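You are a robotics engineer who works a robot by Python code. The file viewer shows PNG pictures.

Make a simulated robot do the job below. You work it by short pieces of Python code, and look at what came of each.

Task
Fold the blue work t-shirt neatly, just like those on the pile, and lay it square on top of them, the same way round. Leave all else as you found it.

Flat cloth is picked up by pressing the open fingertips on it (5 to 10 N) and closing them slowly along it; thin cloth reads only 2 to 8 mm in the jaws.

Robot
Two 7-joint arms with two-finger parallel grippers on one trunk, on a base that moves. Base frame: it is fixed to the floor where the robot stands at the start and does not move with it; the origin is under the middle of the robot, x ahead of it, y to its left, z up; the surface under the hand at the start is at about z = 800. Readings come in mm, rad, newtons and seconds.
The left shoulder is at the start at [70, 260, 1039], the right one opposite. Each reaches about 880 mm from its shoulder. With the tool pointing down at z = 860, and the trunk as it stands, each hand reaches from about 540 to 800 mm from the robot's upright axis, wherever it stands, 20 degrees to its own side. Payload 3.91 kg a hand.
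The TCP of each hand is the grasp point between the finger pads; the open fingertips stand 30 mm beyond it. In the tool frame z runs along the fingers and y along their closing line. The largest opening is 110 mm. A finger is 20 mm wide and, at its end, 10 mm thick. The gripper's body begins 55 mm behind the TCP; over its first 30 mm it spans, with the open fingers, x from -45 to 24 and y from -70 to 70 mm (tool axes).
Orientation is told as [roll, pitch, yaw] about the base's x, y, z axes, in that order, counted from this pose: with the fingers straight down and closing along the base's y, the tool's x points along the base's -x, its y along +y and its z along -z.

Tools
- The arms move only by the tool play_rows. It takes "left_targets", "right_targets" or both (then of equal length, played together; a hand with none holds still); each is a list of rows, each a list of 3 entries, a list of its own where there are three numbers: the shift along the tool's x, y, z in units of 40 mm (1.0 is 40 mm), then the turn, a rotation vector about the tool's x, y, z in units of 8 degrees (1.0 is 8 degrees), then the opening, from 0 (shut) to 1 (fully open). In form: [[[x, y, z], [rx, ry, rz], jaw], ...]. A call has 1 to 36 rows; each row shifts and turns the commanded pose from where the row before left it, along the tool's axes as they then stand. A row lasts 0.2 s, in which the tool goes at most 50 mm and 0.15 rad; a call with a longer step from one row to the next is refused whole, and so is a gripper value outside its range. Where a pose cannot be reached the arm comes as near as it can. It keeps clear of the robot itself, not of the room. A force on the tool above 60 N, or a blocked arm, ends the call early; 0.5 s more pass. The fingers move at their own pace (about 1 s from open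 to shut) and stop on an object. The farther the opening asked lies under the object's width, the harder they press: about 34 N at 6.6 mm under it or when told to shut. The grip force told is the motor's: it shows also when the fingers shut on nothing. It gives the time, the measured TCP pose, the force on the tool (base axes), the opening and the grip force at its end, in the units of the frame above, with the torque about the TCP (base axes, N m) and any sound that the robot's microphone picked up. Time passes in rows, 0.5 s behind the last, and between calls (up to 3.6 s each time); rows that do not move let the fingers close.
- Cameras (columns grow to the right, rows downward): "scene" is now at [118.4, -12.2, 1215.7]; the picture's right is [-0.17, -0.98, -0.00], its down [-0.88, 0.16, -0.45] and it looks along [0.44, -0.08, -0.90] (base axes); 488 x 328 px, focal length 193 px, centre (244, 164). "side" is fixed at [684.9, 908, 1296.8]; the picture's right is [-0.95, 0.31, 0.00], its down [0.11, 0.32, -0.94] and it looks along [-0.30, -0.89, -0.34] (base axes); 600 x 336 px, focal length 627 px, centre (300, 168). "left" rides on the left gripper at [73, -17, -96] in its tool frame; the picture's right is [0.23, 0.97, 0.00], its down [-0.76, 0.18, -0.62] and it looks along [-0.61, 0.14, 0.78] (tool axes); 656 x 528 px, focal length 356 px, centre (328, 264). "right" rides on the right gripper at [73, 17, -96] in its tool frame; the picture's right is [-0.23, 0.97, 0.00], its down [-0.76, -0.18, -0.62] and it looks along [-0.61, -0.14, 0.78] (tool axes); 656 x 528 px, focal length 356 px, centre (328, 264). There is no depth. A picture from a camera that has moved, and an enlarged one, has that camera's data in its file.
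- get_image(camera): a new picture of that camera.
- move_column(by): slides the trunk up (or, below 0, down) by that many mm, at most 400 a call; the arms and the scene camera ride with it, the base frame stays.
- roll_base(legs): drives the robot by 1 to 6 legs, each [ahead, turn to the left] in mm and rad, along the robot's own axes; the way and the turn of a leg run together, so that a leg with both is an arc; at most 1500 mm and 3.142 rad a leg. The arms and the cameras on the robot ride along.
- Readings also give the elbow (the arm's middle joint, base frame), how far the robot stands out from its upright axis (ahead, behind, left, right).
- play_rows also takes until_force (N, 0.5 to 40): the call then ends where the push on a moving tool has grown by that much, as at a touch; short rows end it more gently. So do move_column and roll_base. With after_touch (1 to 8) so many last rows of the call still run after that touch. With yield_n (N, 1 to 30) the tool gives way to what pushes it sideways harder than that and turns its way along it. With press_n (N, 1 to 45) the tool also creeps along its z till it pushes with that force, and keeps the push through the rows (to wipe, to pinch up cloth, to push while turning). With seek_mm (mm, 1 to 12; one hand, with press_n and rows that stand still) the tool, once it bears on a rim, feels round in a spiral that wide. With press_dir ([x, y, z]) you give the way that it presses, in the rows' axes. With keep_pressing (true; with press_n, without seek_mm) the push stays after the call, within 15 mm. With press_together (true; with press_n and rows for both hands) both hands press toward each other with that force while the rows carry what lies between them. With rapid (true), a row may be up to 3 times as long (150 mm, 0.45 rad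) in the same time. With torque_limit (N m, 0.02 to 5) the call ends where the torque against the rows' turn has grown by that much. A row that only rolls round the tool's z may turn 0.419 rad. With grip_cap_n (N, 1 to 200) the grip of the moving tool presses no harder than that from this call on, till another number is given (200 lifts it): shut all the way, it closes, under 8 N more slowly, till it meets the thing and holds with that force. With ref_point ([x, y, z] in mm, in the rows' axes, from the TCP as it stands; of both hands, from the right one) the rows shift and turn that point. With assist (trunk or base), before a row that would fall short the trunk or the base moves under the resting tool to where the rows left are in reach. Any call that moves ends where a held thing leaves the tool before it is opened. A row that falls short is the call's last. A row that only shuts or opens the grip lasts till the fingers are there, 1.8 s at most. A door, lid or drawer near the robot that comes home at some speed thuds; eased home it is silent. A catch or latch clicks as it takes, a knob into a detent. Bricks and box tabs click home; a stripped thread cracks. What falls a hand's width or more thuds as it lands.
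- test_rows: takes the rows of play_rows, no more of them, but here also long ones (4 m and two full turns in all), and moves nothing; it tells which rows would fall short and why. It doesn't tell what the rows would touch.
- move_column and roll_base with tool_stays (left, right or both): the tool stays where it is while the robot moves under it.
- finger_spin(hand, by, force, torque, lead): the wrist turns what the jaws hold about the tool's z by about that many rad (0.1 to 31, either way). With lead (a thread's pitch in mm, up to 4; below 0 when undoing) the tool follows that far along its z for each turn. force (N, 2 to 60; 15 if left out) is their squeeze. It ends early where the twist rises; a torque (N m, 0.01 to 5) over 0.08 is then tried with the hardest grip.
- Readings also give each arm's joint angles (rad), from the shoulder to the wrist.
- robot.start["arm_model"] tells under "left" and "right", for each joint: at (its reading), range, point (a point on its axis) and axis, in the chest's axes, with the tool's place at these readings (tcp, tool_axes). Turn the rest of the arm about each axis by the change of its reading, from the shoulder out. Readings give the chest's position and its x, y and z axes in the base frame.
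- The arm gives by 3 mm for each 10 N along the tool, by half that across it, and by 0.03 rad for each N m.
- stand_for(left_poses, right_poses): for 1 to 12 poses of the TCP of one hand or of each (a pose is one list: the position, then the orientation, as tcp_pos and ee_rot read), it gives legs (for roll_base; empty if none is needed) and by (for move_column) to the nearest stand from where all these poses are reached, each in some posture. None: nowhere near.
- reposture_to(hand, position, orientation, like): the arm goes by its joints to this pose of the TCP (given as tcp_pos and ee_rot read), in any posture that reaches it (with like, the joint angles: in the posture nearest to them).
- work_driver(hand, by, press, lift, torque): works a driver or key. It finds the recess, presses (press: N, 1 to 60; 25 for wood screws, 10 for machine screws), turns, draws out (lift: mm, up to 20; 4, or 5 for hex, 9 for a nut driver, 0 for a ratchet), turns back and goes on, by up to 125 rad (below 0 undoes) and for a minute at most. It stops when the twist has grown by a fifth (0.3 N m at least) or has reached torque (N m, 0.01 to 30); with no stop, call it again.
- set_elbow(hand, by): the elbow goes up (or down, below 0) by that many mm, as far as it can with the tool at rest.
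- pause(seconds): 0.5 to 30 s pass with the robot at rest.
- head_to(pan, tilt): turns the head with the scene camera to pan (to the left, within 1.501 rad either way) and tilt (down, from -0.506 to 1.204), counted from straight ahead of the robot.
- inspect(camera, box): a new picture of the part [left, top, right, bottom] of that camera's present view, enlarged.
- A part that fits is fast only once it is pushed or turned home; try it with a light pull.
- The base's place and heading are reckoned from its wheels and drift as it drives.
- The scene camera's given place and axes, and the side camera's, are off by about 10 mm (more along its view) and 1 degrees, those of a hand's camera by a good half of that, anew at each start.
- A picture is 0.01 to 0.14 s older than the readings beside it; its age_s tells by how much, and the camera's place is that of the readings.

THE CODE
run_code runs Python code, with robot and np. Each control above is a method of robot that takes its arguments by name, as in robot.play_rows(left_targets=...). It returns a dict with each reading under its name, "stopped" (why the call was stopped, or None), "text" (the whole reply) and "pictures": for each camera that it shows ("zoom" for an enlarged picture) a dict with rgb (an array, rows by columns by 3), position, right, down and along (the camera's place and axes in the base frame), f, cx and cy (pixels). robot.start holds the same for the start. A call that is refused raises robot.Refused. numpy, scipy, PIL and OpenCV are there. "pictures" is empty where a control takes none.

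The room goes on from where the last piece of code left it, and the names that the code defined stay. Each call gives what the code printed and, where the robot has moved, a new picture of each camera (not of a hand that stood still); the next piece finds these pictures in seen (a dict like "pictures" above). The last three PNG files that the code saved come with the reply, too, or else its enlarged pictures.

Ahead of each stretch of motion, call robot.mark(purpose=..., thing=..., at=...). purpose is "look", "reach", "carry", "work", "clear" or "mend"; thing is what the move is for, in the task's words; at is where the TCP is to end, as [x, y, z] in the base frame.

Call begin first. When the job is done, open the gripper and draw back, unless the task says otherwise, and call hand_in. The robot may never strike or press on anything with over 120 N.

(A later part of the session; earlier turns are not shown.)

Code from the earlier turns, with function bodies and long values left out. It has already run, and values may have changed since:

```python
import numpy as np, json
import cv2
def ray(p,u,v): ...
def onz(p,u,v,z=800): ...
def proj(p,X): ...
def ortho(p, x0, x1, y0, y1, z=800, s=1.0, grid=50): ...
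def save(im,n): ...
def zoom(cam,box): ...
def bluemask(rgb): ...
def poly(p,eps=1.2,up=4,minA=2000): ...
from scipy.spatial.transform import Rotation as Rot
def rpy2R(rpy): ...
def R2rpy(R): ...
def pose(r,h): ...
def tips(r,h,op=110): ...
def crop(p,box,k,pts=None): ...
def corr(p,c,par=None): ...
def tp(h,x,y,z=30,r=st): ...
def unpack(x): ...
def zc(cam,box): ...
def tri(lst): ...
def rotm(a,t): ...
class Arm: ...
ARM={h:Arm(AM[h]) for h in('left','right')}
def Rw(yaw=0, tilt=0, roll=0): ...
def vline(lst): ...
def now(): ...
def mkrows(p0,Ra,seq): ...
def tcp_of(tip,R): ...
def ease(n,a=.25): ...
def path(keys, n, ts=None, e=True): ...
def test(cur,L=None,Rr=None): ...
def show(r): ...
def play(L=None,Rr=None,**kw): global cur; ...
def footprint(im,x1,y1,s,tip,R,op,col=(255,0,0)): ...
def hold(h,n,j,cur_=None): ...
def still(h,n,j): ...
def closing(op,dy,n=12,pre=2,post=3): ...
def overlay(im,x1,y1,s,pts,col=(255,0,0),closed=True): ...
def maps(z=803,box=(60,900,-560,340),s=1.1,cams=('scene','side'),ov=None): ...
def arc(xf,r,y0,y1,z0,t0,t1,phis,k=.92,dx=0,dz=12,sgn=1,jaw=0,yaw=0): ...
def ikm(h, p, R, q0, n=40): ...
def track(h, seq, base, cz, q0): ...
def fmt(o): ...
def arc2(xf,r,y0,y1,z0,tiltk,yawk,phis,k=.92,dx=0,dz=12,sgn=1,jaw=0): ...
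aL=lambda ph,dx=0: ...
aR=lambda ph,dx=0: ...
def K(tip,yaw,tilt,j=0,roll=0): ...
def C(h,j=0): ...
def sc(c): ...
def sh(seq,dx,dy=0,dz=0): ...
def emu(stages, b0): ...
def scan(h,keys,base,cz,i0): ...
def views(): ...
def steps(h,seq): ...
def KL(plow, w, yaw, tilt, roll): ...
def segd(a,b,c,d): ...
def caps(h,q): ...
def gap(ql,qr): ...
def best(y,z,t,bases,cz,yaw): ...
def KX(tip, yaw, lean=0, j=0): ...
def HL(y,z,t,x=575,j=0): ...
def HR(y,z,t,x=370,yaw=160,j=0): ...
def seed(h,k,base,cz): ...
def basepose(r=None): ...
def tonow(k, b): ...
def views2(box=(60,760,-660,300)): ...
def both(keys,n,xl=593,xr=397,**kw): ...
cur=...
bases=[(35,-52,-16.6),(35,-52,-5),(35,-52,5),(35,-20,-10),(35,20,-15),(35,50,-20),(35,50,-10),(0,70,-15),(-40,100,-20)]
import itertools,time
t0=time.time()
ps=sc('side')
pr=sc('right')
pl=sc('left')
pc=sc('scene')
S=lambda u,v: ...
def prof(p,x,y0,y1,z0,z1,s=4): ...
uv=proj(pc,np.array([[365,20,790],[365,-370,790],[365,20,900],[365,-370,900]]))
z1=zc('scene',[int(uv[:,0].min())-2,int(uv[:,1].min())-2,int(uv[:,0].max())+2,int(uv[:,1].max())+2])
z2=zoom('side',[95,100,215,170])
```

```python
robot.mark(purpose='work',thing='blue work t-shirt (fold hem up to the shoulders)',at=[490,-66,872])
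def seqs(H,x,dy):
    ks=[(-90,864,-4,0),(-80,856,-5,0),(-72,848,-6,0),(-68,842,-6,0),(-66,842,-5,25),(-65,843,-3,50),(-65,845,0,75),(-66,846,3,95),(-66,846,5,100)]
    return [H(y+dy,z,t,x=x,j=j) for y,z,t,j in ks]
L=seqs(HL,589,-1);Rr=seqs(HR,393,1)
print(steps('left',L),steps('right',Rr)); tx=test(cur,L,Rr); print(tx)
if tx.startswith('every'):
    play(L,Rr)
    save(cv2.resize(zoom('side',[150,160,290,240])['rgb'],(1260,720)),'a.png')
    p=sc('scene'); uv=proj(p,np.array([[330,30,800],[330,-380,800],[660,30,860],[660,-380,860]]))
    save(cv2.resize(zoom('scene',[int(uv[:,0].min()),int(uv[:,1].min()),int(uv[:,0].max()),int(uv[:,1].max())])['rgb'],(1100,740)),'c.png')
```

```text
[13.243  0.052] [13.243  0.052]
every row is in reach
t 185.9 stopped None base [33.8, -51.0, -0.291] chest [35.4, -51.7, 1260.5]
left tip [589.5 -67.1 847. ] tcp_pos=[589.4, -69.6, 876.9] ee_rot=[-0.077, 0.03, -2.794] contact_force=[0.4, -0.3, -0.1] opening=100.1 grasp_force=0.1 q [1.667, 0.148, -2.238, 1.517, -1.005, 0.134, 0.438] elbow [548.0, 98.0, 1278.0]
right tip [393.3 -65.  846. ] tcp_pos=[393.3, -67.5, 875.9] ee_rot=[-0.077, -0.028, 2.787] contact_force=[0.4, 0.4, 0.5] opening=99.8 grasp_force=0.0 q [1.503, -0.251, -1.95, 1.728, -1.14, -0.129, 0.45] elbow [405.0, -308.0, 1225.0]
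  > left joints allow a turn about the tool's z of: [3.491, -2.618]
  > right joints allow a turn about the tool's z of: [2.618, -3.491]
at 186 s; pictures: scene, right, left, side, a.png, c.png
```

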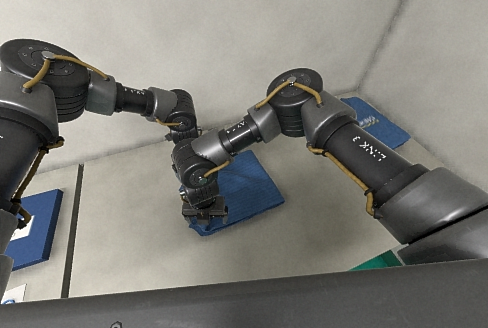

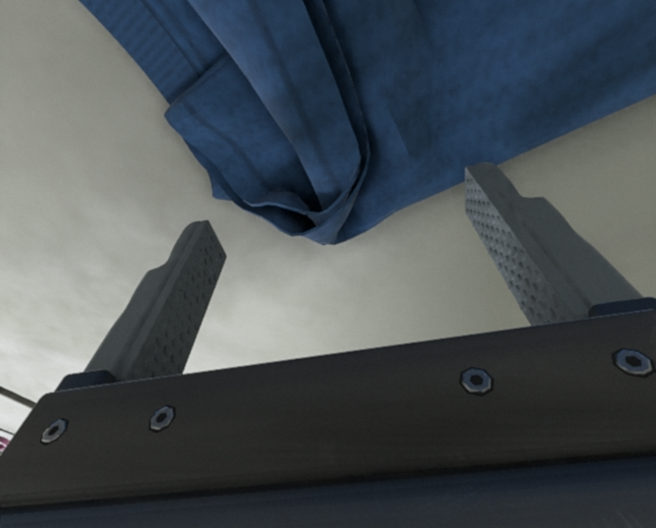

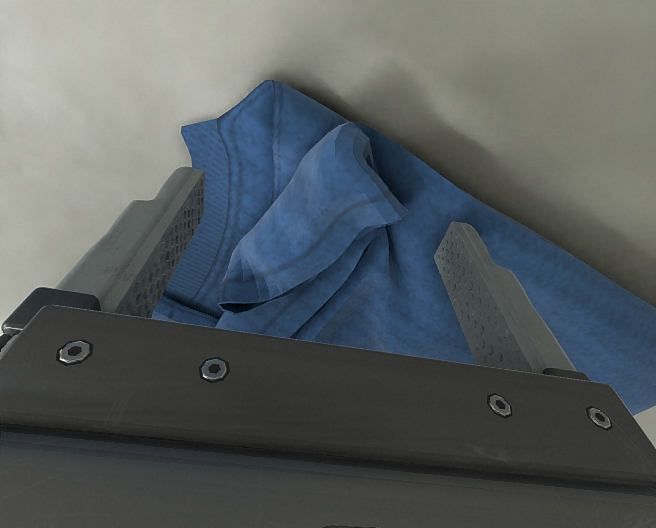

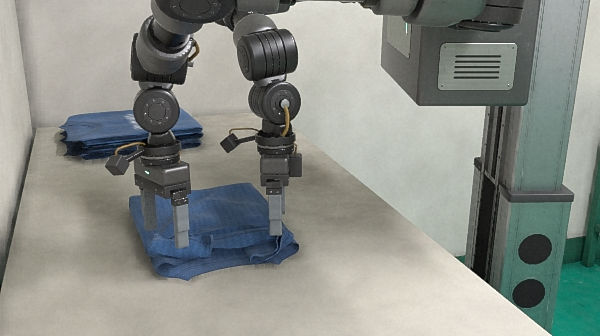

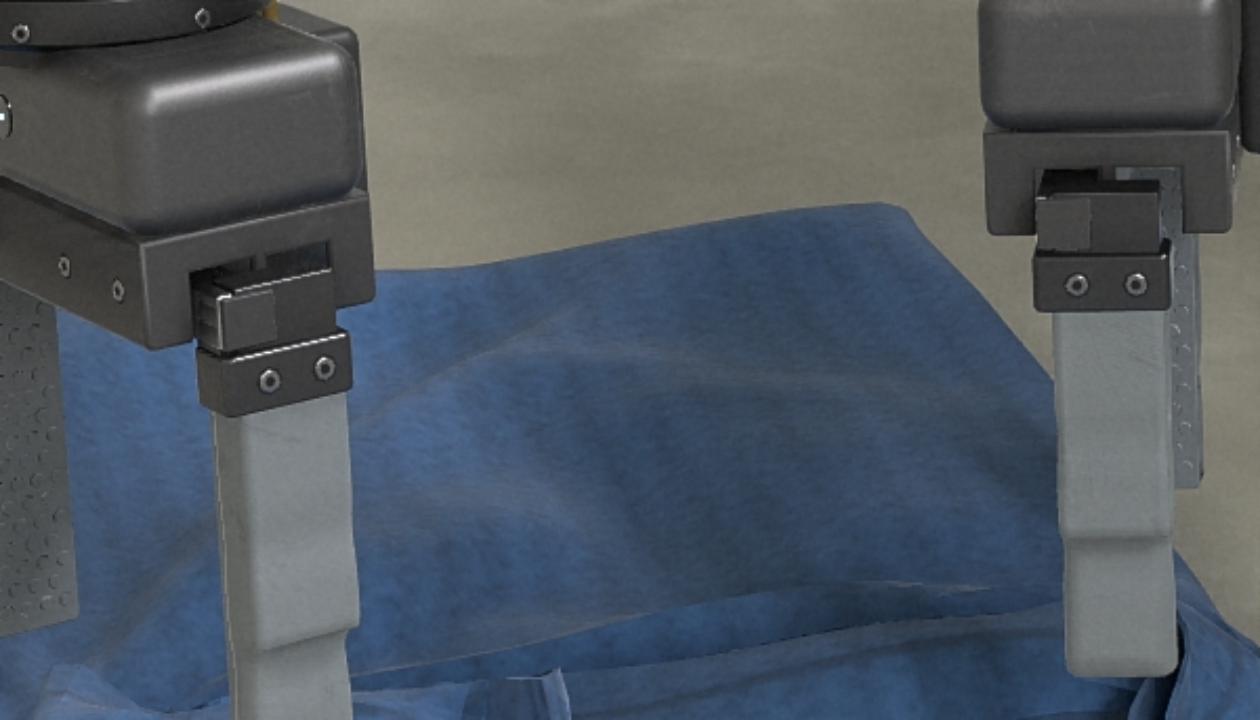

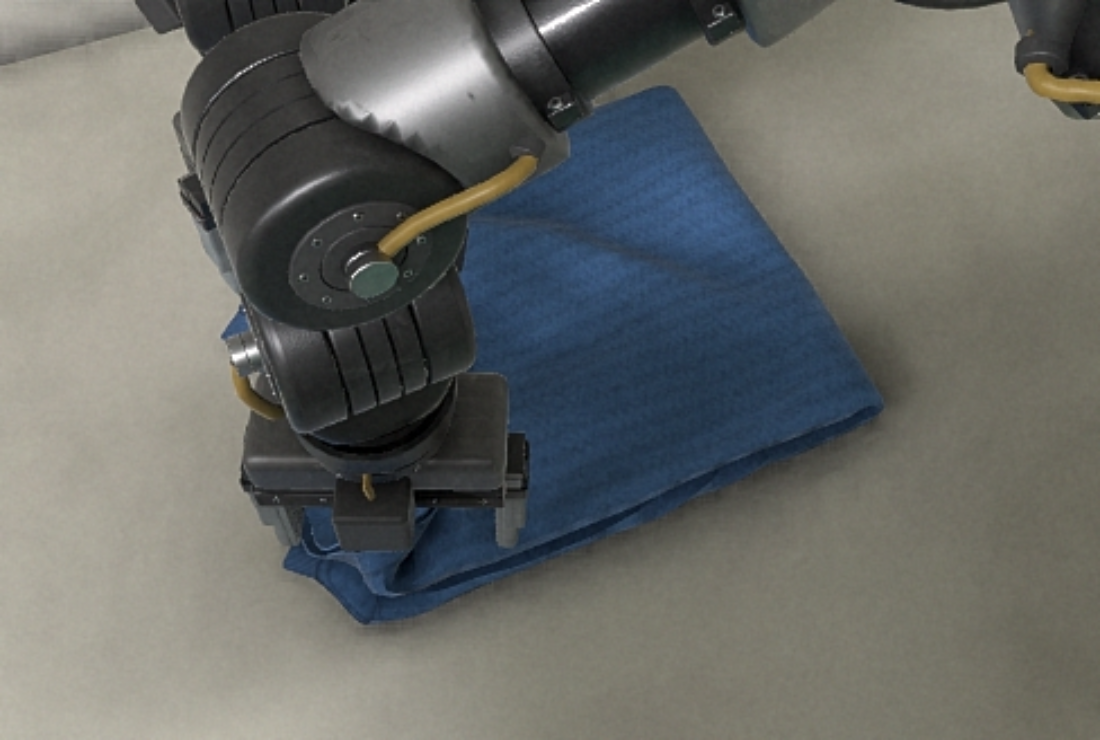

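```python
save(cv2.resize(zoom('side',[130,180,320,290])['rgb'],(1330,770)),'a.png')
ps=sc('side');pr=sc('right');pl=sc('left');pc=sc('scene')
br=lambda im,k=1.4:np.clip(im*k,0,255).astype(np.uint8)
save(br(np.hstack([ortho(pl,470,660,-200,30,z=825,s=3),ortho(pr,340,530,-200,30,z=825,s=3)])),'b.png')
save(br(np.hstack([cv2.resize(zoom('left',[150,60,450,360])['rgb'],(700,700)),cv2.resize(zoom('right',[130,0,430,300])['rgb'],(700,700))])),'c.png')
```

```text
at 186 s; pictures: a.png, b.png, c.png
```

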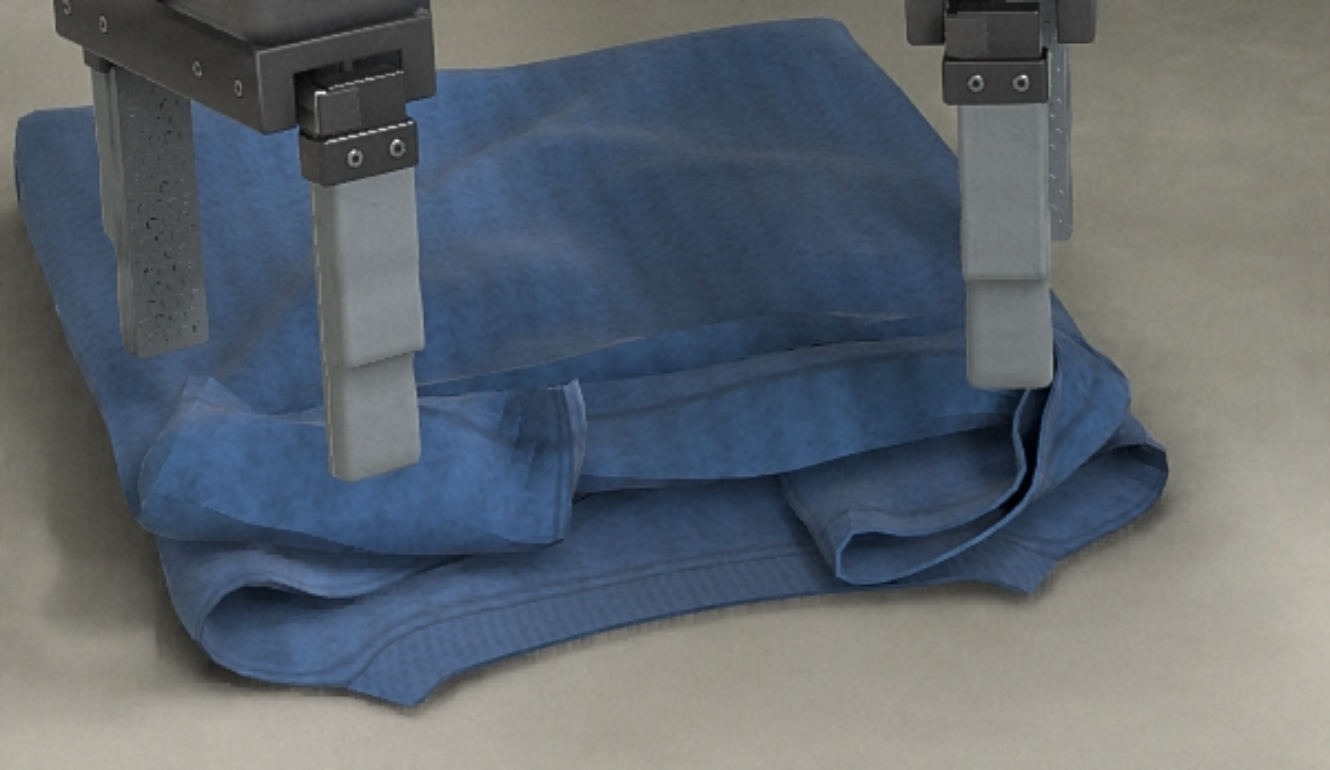

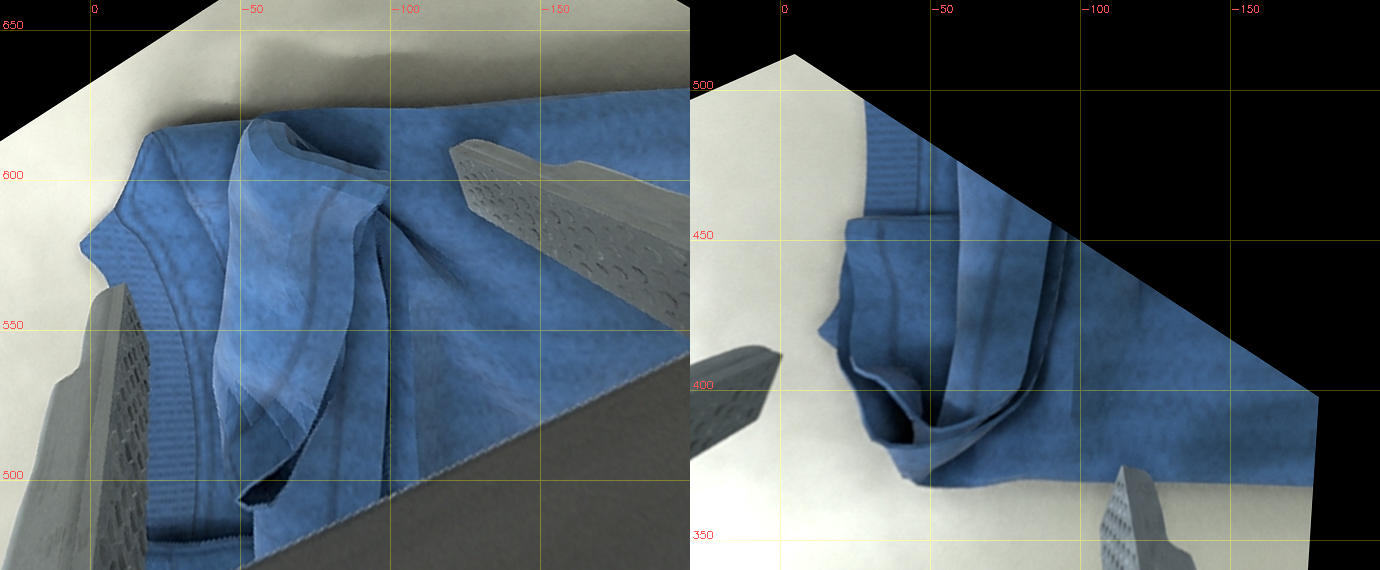

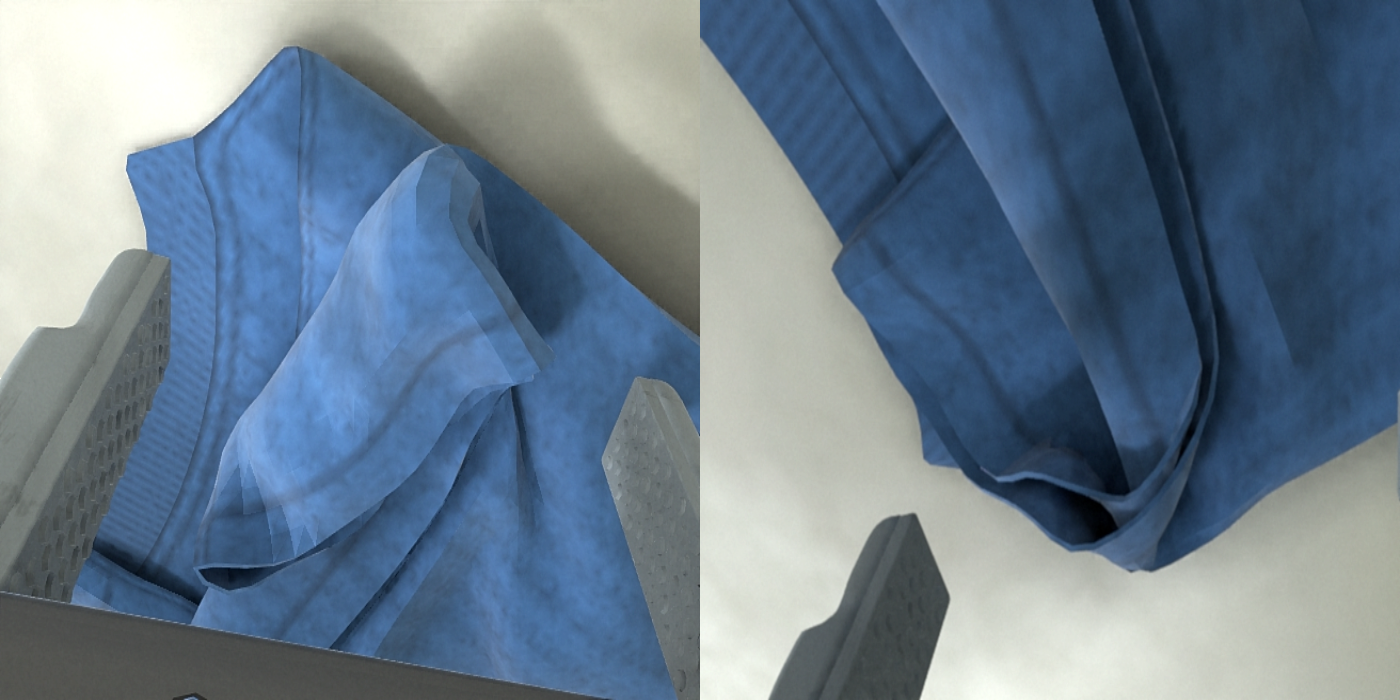

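```python
def raycross(p,u,v,p2,poly,zr=(795,880)):
    zs=np.arange(zr[0],zr[1],.25); X=np.array([onz(p,u,v,z) for z in zs]); uv=proj(p2,X); poly=np.array(poly,float)
    d=uv[:,1]-np.interp(uv[:,0],poly[:,0],poly[:,1]); i=np.abs(d).argmin(); return X[i].round(1),round(d[i],2)
sz=lambda pts:[(130+u/7,180+v/7) for u,v in pts]
ridge=sz([(300,410),(420,385),(640,337),(820,315),(920,318),(1000,322)])
edge=sz([(500,398),(585,382),(700,362),(830,343),(960,330)])
bend=sz([(580,492),(780,474),(1000,420)])
Rz=lambda u,v:(pr,130+(u-700)*3/7,v*3/7)
Lz=lambda u,v:(pl,150+u*3/7,60+v*3/7)
for n,pt,pl_ in [('upper edge',Rz(1100,0),edge),('upper edge',Rz(1165,220),edge),('upper edge',Rz(1200,365),edge),('lower edge',Rz(1130,0),ridge),('lower edge',Rz(1190,200),ridge),('lower edge vs edge',Rz(1130,0),edge),('facet',Rz(1253,255),ridge),('facet',Rz(1280,0),ridge),('bend',Rz(880,0),bend),('bend',Rz(1060,320),bend),
    ('L upper',Lz(275,620),edge),('L lower',Lz(332,648),ridge),('L facet',Lz(375,650),ridge)]:
    print(n,raycross(*pt,ps,pl_))
print('far corner',tri([Lz(550,355),(ps,130+195/7,180+378/7)]))
print('far seam corner',tri([Lz(198,570),(ps,130+575/7,180+381/7)]))
print('far bend corner',tri([Lz(440,145),(ps,130+140/7,180+515/7)]))
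print('far collar tip',tri([Lz(128,155),(ps,130+413/7,180+706/7)]))
print('far shoulder',tri([Lz(292,47),(ps,130+198/7,180+635/7)]))
print('near flap corner',tri([Rz(833,268),(ps,130+838/7,180+572/7)]))
print('near collar tip',tri([Rz(925,462),(ps,130+1032/7,180+592/7)]))
```

```text
upper edge (array([456.1, -91.2, 831. ]), np.float64(0.02))
upper edge (array([429.7, -84.3, 834.2]), np.float64(-0.06))
upper edge (array([408.8, -77.5, 836.5]), np.float64(-0.01))
lower edge (array([453.9, -95.4, 837.5]), np.float64(0.06))
lower edge (array([430.8, -89.5, 838. ]), np.float64(0.06))
lower edge vs edge (array([453.9, -94.3, 829.5]), np.float64(0.06))
facet (array([418.7, -92.9, 834.8]), np.float64(-0.03))
facet (array([ 443.3, -110.7,  830.5]), np.float64(0.01))
bend (array([474.6, -60.3, 812.5]), np.float64(0.08))
bend (array([422.8, -55.7, 818.8]), np.float64(-0.0))
L upper (array([506.1, -77.8, 835.8]), np.float64(-0.03))
L lower (array([507.4, -93.3, 837. ]), np.float64(0.02))
L facet (array([ 507.7, -104.7,  831.5]), np.float64(0.01))
far corner (array([601.9, -84. , 846.4]), [array([-2.6,  4.8]), array([-1.2,  0.6])])
far seam corner (array([514.6, -55.2, 844.5]), [array([-1.6,  5.5]), array([-1. ,  1.4])])
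far bend corner (array([618. , -50.1, 829.4]), [array([-0.5,  0.8]), array([-0.2,  0.1])])
far collar tip (array([567. ,   1.2, 795.2]), [array([-2.9,  7. ]), array([-2.1,  1.2])])
far shoulder (array([611. , -20.3, 811.2]), [array([-2.4,  4.9]), array([-1.3,  0.5])])
near flap corner (array([454.2, -19.3, 804.4]), [array([-3.9, -6.7]), array([ 1.8, -0.3])])
near collar tip (array([411.6,  -2. , 801.1]), [array([-1.9, -3.6]), array([ 1.1, -0.5])])
at 186 s; pictures: none, as the robot has not moved
```

```python
def duo(kl,kr,b,cz):
    ql=seed('left',kl[0],b,cz); qr=seed('right',kr[0],b,cz)
    a=track('left',kl,b,cz,ql); c=track('right',kr,b,cz,qr); return a,c
def summ(a,c): return f"L {fmt(a)} | R {fmt(c)} | gap {min(gap(x[2],y[2]) for x,y in zip(a,c)):.0f}"
for b in [(35,-52,-16.6),(35,-52,-25),(35,-52,-32),(35,-52,-40),(35,-52,-48)]:
  for cz in (1260,):
    ks=[(-335,805,25),(-335,805,10),(-335,805,0),(-300,900,0),(-220,1000,10),(-160,1100,20),(-100,1200,30)]
    kl=[KX([580,y,z],-180,t) for y,z,t in ks]; kr=[KX([410,y,z],0,t) for y,z,t in ks]
    print(b,cz,summ(*duo(kl,kr,b,cz)))
```

```text
(35, -52, -16.6) 1260 L   X      X      X    -0.773 -0.524 -0.814 -0.944 | R  0.645  0.437  0.277  0.057 -0.107 -0.197 -0.247 | gap -42
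(35, -52, -25) 1260 L   X    -0.723 -0.022  0.232  0.302  0.193 -0.033 | R  0.625  0.507  0.357  0.167  0.047 -0.047 -0.097 | gap -13
(35, -52, -32) 1260 L   X    -0.883 -0.793 -0.474 -0.994 -1.174 -1.274 | R  0.615  0.515  0.425  0.257  0.147  0.077  0.027 | gap -73
(35, -52, -40) 1260 L -0.673  0.295  0.435  0.415  0.313  0.193  0.013 | R  0.482  0.372  0.282  0.232  0.222  0.197  0.147 | gap 11
(35, -52, -48) 1260 L -0.213  0.345  0.455  0.415  0.295  0.163 -0.013 | R  0.272  0.202  0.132  0.092  0.062  0.082  0.072 | gap 2
at 186 s; pictures: none, as the robot has not moved
```

```python
def KP(x,y,z,yaw,lean,j=0,hd=4):
    # lean>0: fingers point along the pile's collar direction (heading hd)
    R=Rot.from_euler('z',hd,degrees=True).as_matrix()@Rot.from_euler('y',-lean,degrees=True).as_matrix()@Rw(yaw,0)
    return (tcp_of([x,y,z],R),R,j)
def layposes(s,z,lean,half=92,c=(585,-835),hd=4,j=0):
    # s: place along the pile's axis from its centre
    a=np.radians(hd); u=np.array([np.cos(a),np.sin(a)]); n=np.array([-u[1],u[0]]); m=np.array(c)+s*u
    return KP(*(m+half*n),z,-90,lean,j,hd),KP(*(m-half*n),z,90,lean,j,hd)
def mseed(h,k,b,cz,n=10):
    rs=np.random.RandomState(0); B=Rot.from_euler('z',b[2],degrees=True).as_matrix(); bq=None;bm=-9
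    q0=np.array(cur[h+'_joint angles'])
    for i in range(n):
        q=q0+rs.uniform(-1,1,7)*[.5,.4,.6,.5,.8,.6,2.2]*(i>0)
        q,e,m,j=ikm(h,B.T@(k[0]-[b[0],b[1],cz]),B.T@k[1],q,60)
        if e<5e-3 and m>bm and q[2]<0.3: bm,bq=m,q
    return bq if bq is not None else q0
def elbow(h,q,b,cz):
    P=ARM[h].fk(q)[2]; B=Rot.from_euler('z',b[2],degrees=True).as_matrix(); return B@P[3]+[b[0],b[1],cz]
ks=[(200,1230,35),(190,1180,35),(100,1100,35),(0,1000,38),(-90,920,42),(-140,872,48)]
for b in [(45,-470,-25),(45,-470,-35),(45,-470,-45),(45,-560,-20),(45,-560,-30),(0,-560,-25)]:
  for cz in (1260,1400):
    P=[layposes(*k) for k in ks]; kl=[p[0] for p in P]; kr=[p[1] for p in P]
    a=track('left',kl,b,cz,mseed('left',kl[0],b,cz)); c=track('right',kr,b,cz,mseed('right',kr[0],b,cz))
    print(b,cz,summ(a,c),'elbow y',int(min(elbow('right',x[2],b,cz)[1] for x in c)))
```

```text
(45, -470, -25) 1260 L -0.433 -0.123  0.122  0.022 -0.162 -0.302 | R   X    -0.253 -0.574 -1.134 -1.434 -1.524 | gap -94 elbow y -833
(45, -470, -25) 1400 L  0.022  0.072  0.132  0.032  0.192  0.112 | R   X     0.043 -0.624 -1.064 -1.244 -1.214 | gap -63 elbow y -862
(45, -470, -35) 1260 L  0.155  0.215  0.255  0.152 -0.052 -0.212 | R   X      X     0.362  0.725  0.794  0.704 | gap 47 elbow y -1065
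(45, -470, -35) 1400 L  0.255  0.275  0.265  0.142 -0.032 -0.125 | R   X      X     0.352  0.732  0.942  1.032 | gap 54 elbow y -1023
(45, -470, -45) 1260 L  0.155  0.185  0.215  0.203  0.062 -0.112 | R   X      X      X     0.492  0.772  0.864 | gap 33 elbow y -1035
(45, -470, -45) 1400 L  0.225  0.245  0.235  0.175  0.062 -0.082 | R   X      X      X     0.432  0.692  0.812 | gap 44 elbow y -984
(45, -560, -20) 1260 L  0.162  0.222  0.232  0.102 -0.112 -0.272 | R  0.173  0.392  0.595  0.645  0.414  0.344 | gap 26 elbow y -1156
(45, -560, -20) 1400 L  0.252  0.272  0.232  0.092 -0.072 -0.162 | R  0.402  0.472  0.685  0.825  0.704  0.724 | gap 47 elbow y -1128
(45, -560, -30) 1260 L  0.235  0.265  0.283  0.212 -0.032 -0.212 | R   X      X     0.472  0.685  0.574  0.484 | gap 69 elbow y -1141
(45, -560, -30) 1400 L  0.295  0.305  0.285  0.185 -0.022 -0.142 | R   X    -0.193  0.492  0.762  0.854  0.844 | gap 54 elbow y -1088
(0, -560, -25) 1260 L  0.185  0.255  0.305  0.212  0.012 -0.162 | R   X      X     0.472  0.685  0.644  0.534 | gap 54 elbow y -1137
(0, -560, -25) 1400 L  0.305  0.335  0.315  0.212  0.042 -0.082 | R   X      X     0.492  0.782  0.924  0.904 | gap 52 elbow y -1098
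at 186 s; pictures: none, as the robot has not moved
```

```python
def scanlay(ks,b,cz):
    P=[layposes(*k) for k in ks]; kl=[p[0] for p in P]; kr=[p[1] for p in P]
    m=len(ks)//2
    out=[]
    for h,kk in (('left',kl),('right',kr)):
        q=mseed(h,kk[m],b,cz,6)
        out.append(track(h,kk[m::-1],b,cz,q)[::-1][:-1]+track(h,kk[m:],b,cz,q))
    a,c=out
    print(b,cz,summ(a,c),'elb',[int(elbow('right',x[2],b,cz)[1]) for x in c]); return a,c
ks=[(200,1200,65),(150,1150,58),(100,1100,50),(0,1000,40),(-90,920,33),(-140,872,30)]
for b in [(45,-470,-28),(45,-470,-35),(45,-510,-25),(45,-510,-32),(45,-510,-38),(45,-550,-25),(45,-550,-32),(10,-520,-30)]:
  for cz in (1300,1410):
    scanlay(ks,b,cz)
```

```text
(45, -470, -28) 1300 L  0.142  0.112  0.102  0.042 -0.032 -0.082 | R  0.632  0.742  0.812  0.775  0.755  0.744 | gap 73 elb [-957, -990, -1009, -1045, -1068, -1075]
(45, -470, -28) 1410 L  0.152  0.112  0.102  0.052  0.012  0.222 | R  0.612  0.722  0.792  0.905  0.915  0.945 | gap 72 elb [-949, -981, -1000, -1028, -1042, -1042]
(45, -470, -35) 1300 L  0.135  0.145  0.175  0.122  0.052  0.002 | R  0.362  0.522  0.612  0.785  0.755  0.765 | gap 62 elb [-899, -951, -978, -1021, -1047, -1056]
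(45, -470, -35) 1410 L  0.125  0.125  0.155  0.122  0.072  0.052 | R  0.312  0.492  0.582  0.742  0.862  0.905 | gap 55 elb [-884, -938, -963, -1000, -1019, -1020]
(45, -510, -25) 1300 L  0.162  0.132  0.122  0.062 -0.022 -0.062 | R  0.702  0.802  0.815  0.755  0.674  0.624 | gap 72 elb [-1005, -1033, -1049, -1082, -1104, -1112]
(45, -510, -25) 1410 L  0.165  0.132  0.112  0.062  0.022  0.022 | R  0.692  0.782  0.842  0.895  0.904  0.894 | gap 69 elb [-1000, -1026, -1042, -1068, -1081, -1080]
(45, -510, -32) 1300 L  0.145  0.155  0.185  0.142  0.062  0.012 | R  0.472  0.592  0.662  0.765  0.735  0.744 | gap 74 elb [-964, -1001, -1023, -1061, -1086, -1095]
(45, -510, -32) 1410 L  0.125  0.135  0.155  0.132  0.082  0.062 | R  0.452  0.572  0.642  0.792  0.885  0.915 | gap 65 elb [-955, -991, -1012, -1044, -1060, -1061]
(45, -510, -38) 1300 L  0.105  0.115  0.153  0.195  0.122  0.072 | R  0.232  0.402  0.492  0.662  0.735  0.745 | gap 59 elb [-908, -965, -993, -1039, -1067, -1078]
(45, -510, -38) 1410 L  0.085  0.095  0.135  0.165  0.132  0.102 | R  0.182  0.372  0.462  0.632  0.752  0.822 | gap 50 elb [-890, -951, -979, -1016, -1037, -1040]
(45, -550, -25) 1300 L  0.185  0.185  0.182  0.112  0.032 -0.022 | R  0.662  0.752  0.795  0.725  0.624  0.574 | gap 71 elb [-1033, -1059, -1073, -1106, -1129, -1138]
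(45, -550, -25) 1410 L  0.165  0.155  0.172  0.102  0.052  0.042 | R  0.652  0.742  0.802  0.875  0.854  0.844 | gap 63 elb [-1028, -1053, -1069, -1095, -1108, -1107]
(45, -550, -32) 1300 L  0.135  0.145  0.183  0.182  0.092  0.042 | R  0.442  0.552  0.622  0.745  0.715  0.694 | gap 72 elb [-994, -1029, -1050, -1086, -1111, -1122]
(45, -550, -32) 1410 L  0.105  0.115  0.145  0.165  0.112  0.082 | R  0.432  0.532  0.602  0.742  0.852  0.905 | gap 62 elb [-987, -1020, -1039, -1070, -1088, -1089]
(10, -520, -30) 1300 L  0.185  0.185  0.205  0.182  0.102  0.062 | R  0.372  0.532  0.612  0.765  0.735  0.745 | gap 73 elb [-931, -983, -1010, -1054, -1082, -1094]
(10, -520, -30) 1410 L  0.195  0.185  0.195  0.182  0.132  0.112 | R  0.332  0.502  0.592  0.742  0.852  0.905 | gap 68 elb [-917, -971, -997, -1035, -1056, -1060]
at 186 s; pictures: none, as the robot has not moved
```

```python
def KS(tip,yaw,lean,ry,j):
    R=Rot.from_euler('y',-ry,degrees=True).as_matrix()@Rot.from_euler('x',lean,degrees=True).as_matrix()@Rw(yaw,0); return (tcp_of(tip,R),R,j)
k=KS([525,-114,827],-90,10,3,110); print('finger tips',(k[0]+30*k[1][:,2]+60*k[1][:,1]).round(1),(k[0]+30*k[1][:,2]-60*k[1][:,1]).round(1))
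LA=path([C('left',100),KS([583,-72,864],-152,5,0,104),KS([558,-100,868],-122,7,1,108),KS([530,-120,852],-94,9,3,110),KS([525,-116,829],-90,10,3,110)],14,ts=[0,.2,.5,.8,1])
LB=[KS([525,y,z],-90,t,3,110) for y,z,t in [(-108,826,10),(-96,826,10),(-82,826,10),(-67,826,11),(-52,826,11),(-37,825,12),(-22,824,12),(-7,824,12),(7,826,12),(17,836,12),(20,852,10),(20,862,10)]]
L=LA+LB
Rr=path([C('right',100),KX([392,-85,868],150,5,100),KX([392,-200,895],112,5,90),KX([398,-300,890],62,5,80),KX([402,-335,872],0,5,70)],len(L),ts=[0,.12,.33,.62,1],e=False)
print(steps('left',L),steps('right',Rr))
b=basepose();cz=cur['chest position'][2]
a=track('left',L,b,cz,cur['left_joint angles']);c=track('right',Rr,b,cz,cur['right_joint angles']); print(fmt(a));print(fmt(c));print([int(gap(x[2],y[2])) for x,y in zip(a,c)])
print(test(cur,L,Rr))
```

```text
finger tips [ 584.9 -114.   830.1] [ 465.1 -114.   823.9]
[16.693  0.153] [25.634  0.121]
 0.395  0.395  0.395  0.395  0.395  0.385  0.385  0.375  0.375  0.365  0.352  0.352  0.342  0.342  0.355  0.355  0.355  0.353  0.343  0.333  0.333  0.333  0.335  0.333  0.343  0.343
 0.182  0.202  0.222  0.242  0.292  0.342  0.402  0.452  0.454  0.444  0.434  0.434  0.434  0.434  0.434  0.444  0.444  0.444  0.454  0.454  0.464  0.465  0.465  0.417  0.327  0.237
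[66, 71, 70, 66, 58, 46, 41, 38, 33, 34, 42, 50, 59, 69, 83, 99, 116, 129, 147, 160, 178, 195, 206, 216, 228, 230]
every row is in reach
at 186 s; pictures: scene, side
```

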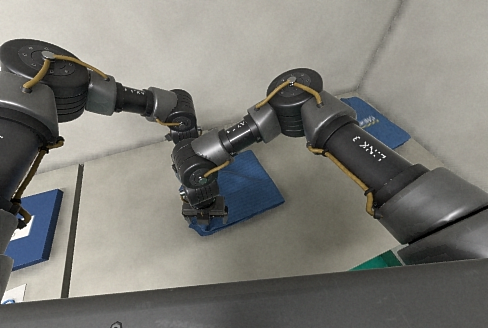

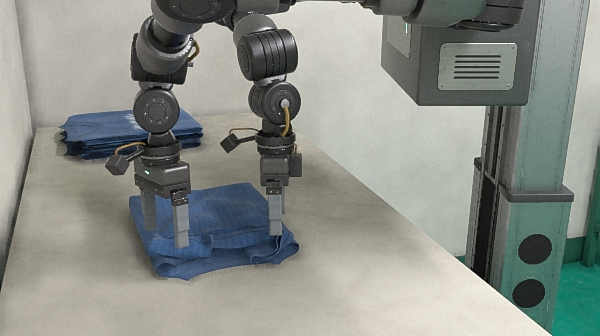

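```python
n=22
LA=path([C('left',100),KS([585,-70,864],-153,5,0,104),KS([560,-98,868],-124,7,1,108),KS([531,-120,853],-95,9,3,110),KS([525,-117,831],-90,10,3,110)],n,ts=[0,.2,.5,.8,1])
Rr=path([C('right',100),KX([392,-82,866],148,5,100),KX([392,-190,892],110,5,90),KX([398,-295,890],58,5,80),KX([402,-335,872],0,5,70)],n,ts=[0,.1,.33,.64,1],e=False)
print(steps('left',LA),steps('right',Rr)); tx=test(cur,LA,Rr); print(tx)
if tx.startswith('every') and max(steps('left',LA)[1],steps('right',Rr)[1])<.15:
    robot.mark(purpose='reach',thing='blue work t-shirt (curled hem; fold edge)',at=[525,-122,860])
    play(LA,Rr)
    save(cv2.resize(zoom('side',[130,180,320,290])['rgb'],(1330,770)),'a.png')
```

```text
[8.93  0.095] [25.268  0.133]
every row is in reach
t 191.1 stopped None base [33.8, -51.0, -0.291] chest [35.5, -51.6, 1260.7]
left tip [ 525.  -117.2  830. ] tcp_pos=[523.4, -122.3, 859.5] ee_rot=[0.054, 0.171, -1.562] contact_force=[0.1, -0.5, -0.2] opening=109.2 grasp_force=0.1 q [1.543, -0.016, -2.075, 1.503, -1.246, -0.005, 1.824] elbow [529.0, 36.0, 1235.0]
right tip [ 404.1 -335.2  871.7] tcp_pos=[404.2, -337.8, 901.6] ee_rot=[0.086, 0.004, 0.007] contact_force=[0.5, 0.3, 0.3] opening=69.2 grasp_force=0.2 q [1.487, 0.496, -1.815, 1.997, -1.262, -0.147, 2.747] elbow [313.0, -568.0, 1225.0]
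  > left joints allow a turn about the tool's z of: [5.061, -1.222]
  > right joints allow a turn about the tool's z of: [0.175, -5.76]
at 191 s; pictures: scene, right, left, side, a.png
```

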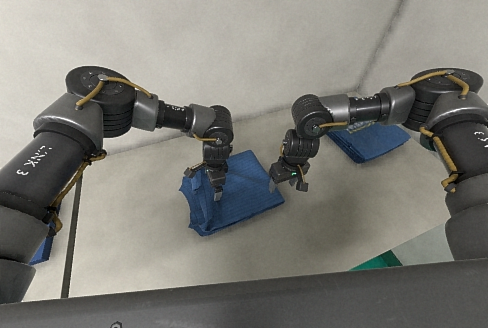

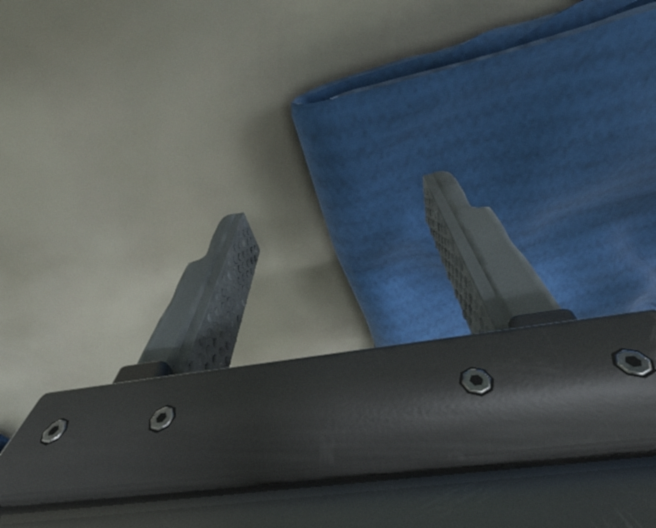

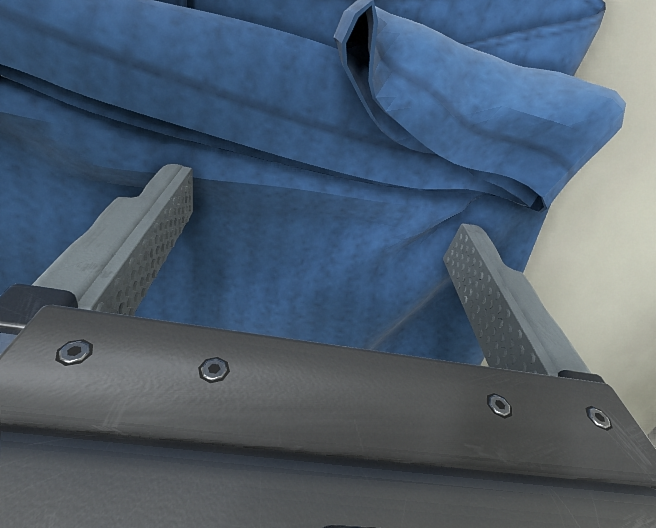

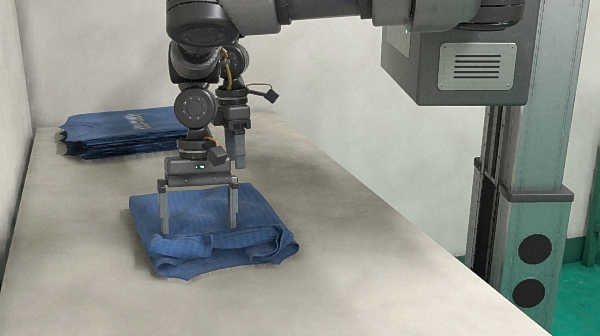

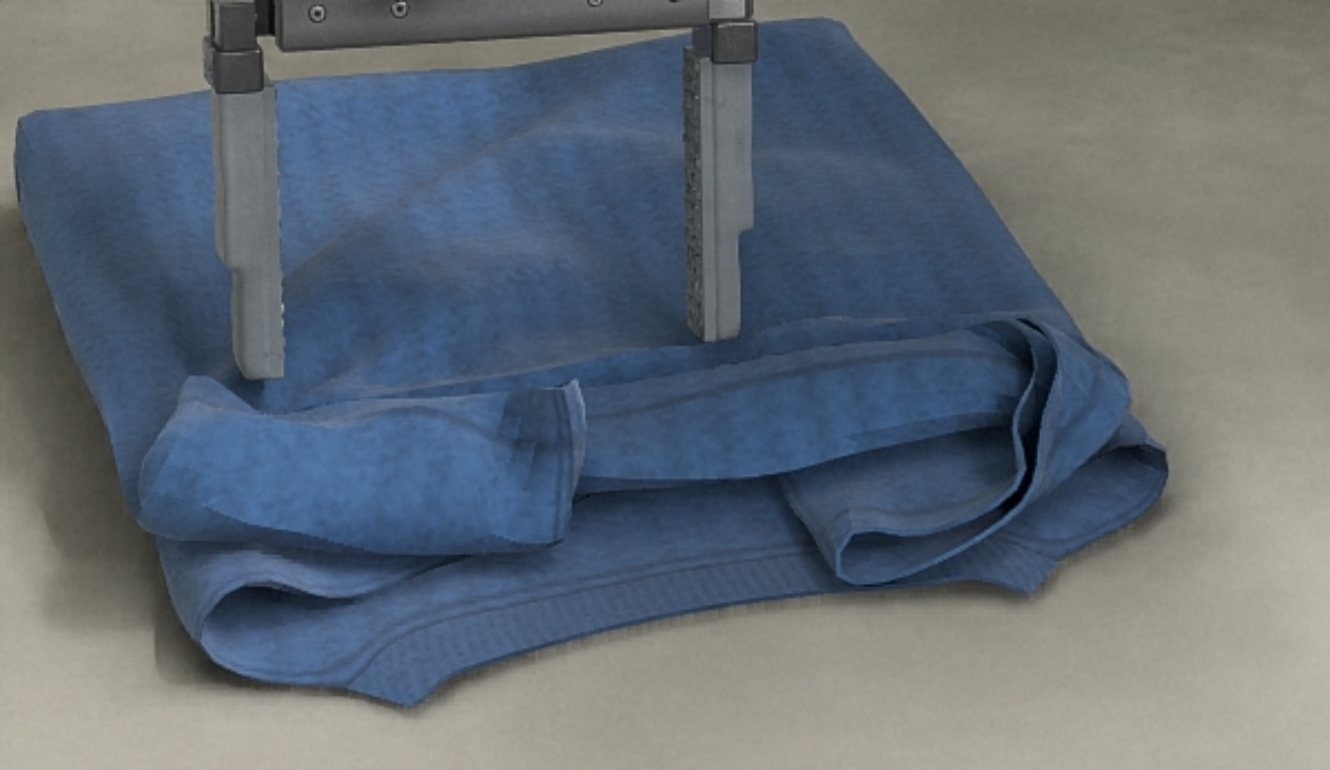

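```python
LB=[KS([525,y,z],yw,t,3.5,110) for y,z,yw,t in [(-112,828,-87,9),(-104,826,-84,7),(-94,825,-82,6),(-82,825,-82,6),(-69,826,-82,7),(-56,826,-83,8),(-43,826,-84,9),(-30,825,-85,10),(-17,824,-87,10),(-4,824,-89,10),(8,826,-90,10),(16,836,-92,10),(18,852,-95,9),(14,864,-98,8)]]
print(steps('left',LB)); tx=test(cur,LB); print(tx)
if tx.startswith('every'):
    robot.mark(purpose='work',thing='blue work t-shirt (stroke the curled hem flat)',at=[525,10,893])
    play(LB)
    save(cv2.resize(zoom('side',[130,180,320,290])['rgb'],(1330,770)),'a.png')
    p=sc('scene'); uv=proj(p,np.array([[330,50,800],[330,-380,800],[660,50,860],[660,-380,860]]))
    save(cv2.resize(zoom('scene',[int(uv[:,0].min()),int(uv[:,1].min()),int(uv[:,0].max()),int(uv[:,1].max())])['rgb'],(1100,740)),'c.png')
```

```text
[16.282  0.063]
every row is in reach
t 194.5 stopped None base [33.8, -51.0, -0.291] chest [35.6, -51.9, 1260.4]
left tip [524.4  14.  865. ] tcp_pos=[522.5, 9.7, 894.6] ee_rot=[0.044, 0.15, -1.698] contact_force=[0.4, 0.0, 0.0] opening=109.2 grasp_force=0.1 q [1.656, 0.337, -2.119, 1.96, -1.213, -0.131, 1.752] elbow [556.0, 167.0, 1275.0]
right tip [ 404.1 -334.6  871.9] tcp_pos=[404.2, -337.2, 901.8] ee_rot=[0.086, 0.003, 0.01] contact_force=[0.3, 0.1, 0.2] opening=69.2 grasp_force=0.1 q [1.499, 0.492, -1.829, 2.0, -1.25, -0.143, 2.751] elbow [315.0, -567.0, 1227.0]
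  > left joints allow a turn about the tool's z of: [4.712, -1.222]
at 195 s; pictures: scene, left, side, a.png, c.png
```

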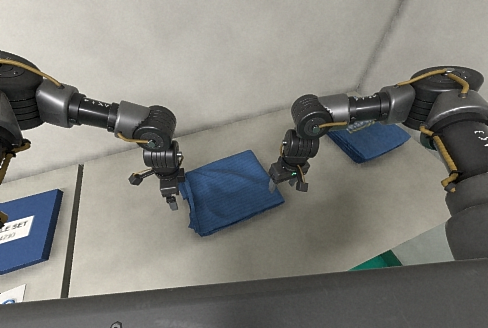

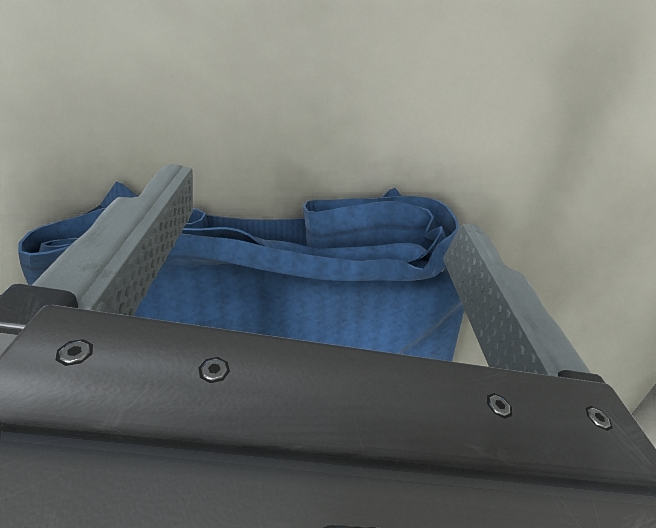

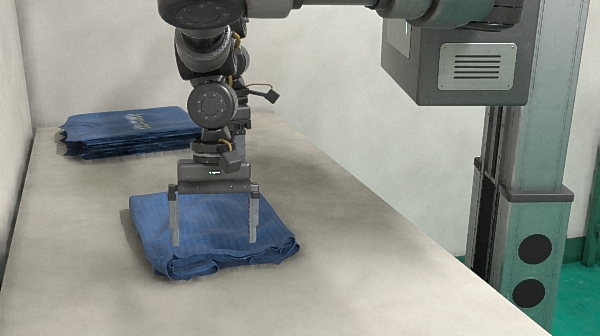

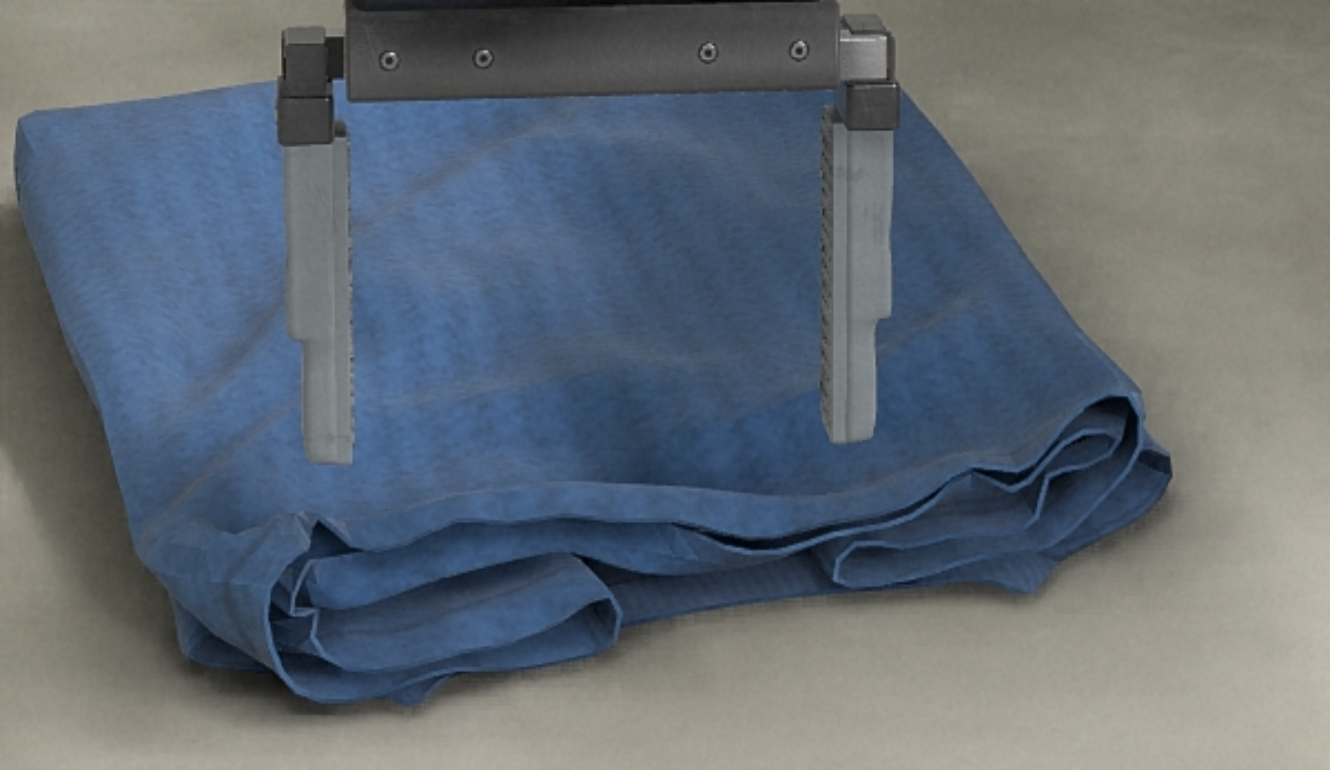

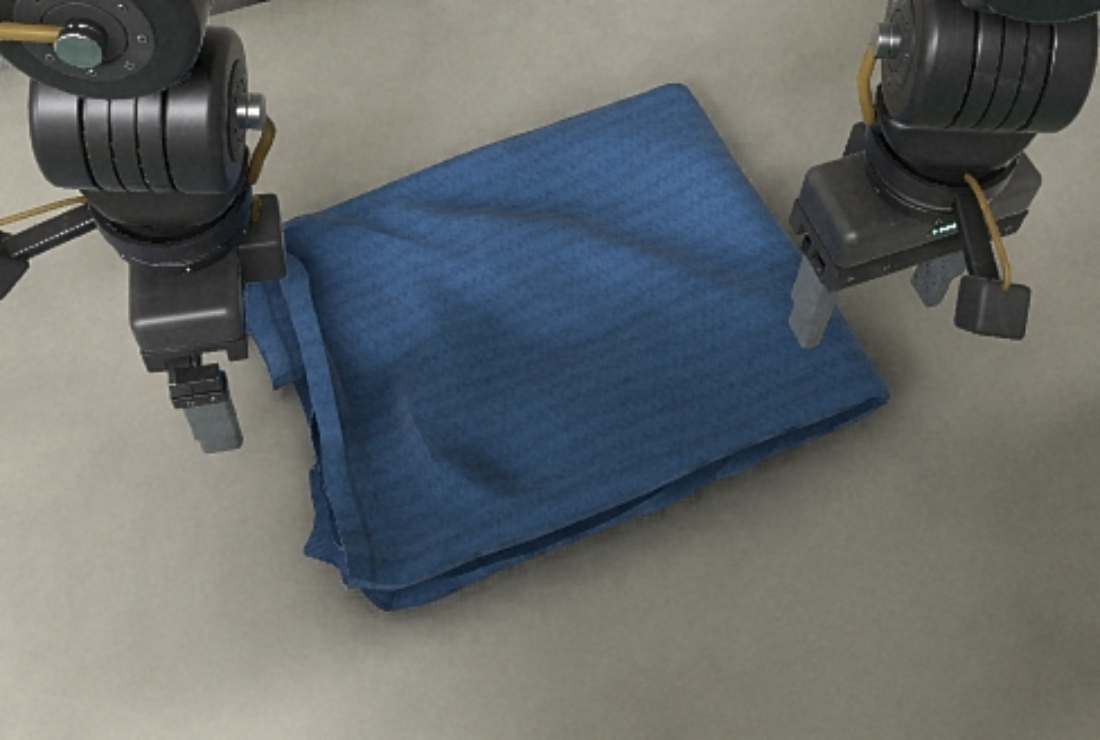

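```python
ps=sc('side');pr=sc('right');pl=sc('left');pc=sc('scene')
uv=proj(pc,np.array([[330,50,800],[330,-380,800],[660,50,860],[660,-380,860]]))
z1=zc('scene',[int(uv[:,0].min()),int(uv[:,1].min()),int(uv[:,0].max()),int(uv[:,1].max())])
save(br(ortho(z1,340,660,-380,40,z=820,s=2.6),1.2),'a.png')
save(br(np.hstack([ortho(pl,340,660,-110,40,z=820,s=2.6),ortho(pr,340,660,-380,-130,z=820,s=2.6)]),1.2),'b.png')
uv=proj(pc,np.array([[365,20,790],[365,-370,790],[365,20,900],[365,-370,900]]))
z2=zc('scene',[int(uv[:,0].min())-2,int(uv[:,1].min())-2,int(uv[:,0].max())+2,int(uv[:,1].max())+2])
save(br(prof(z2,368,-370,20,780,900,s=3.4),1.5),'c.png')
print(tri([(pr,292,103),(z1,889*z1['rgb'].shape[1]/1100,399*z1['rgb'].shape[0]/740)]), z1['rgb'].shape)
```

```text
(array([ 372.8, -343.5,  812.7]), [array([0.1, 0.1]), array([0., 0.])]) (328, 488, 3)
at 195 s; pictures: a.png, b.png, c.png
```

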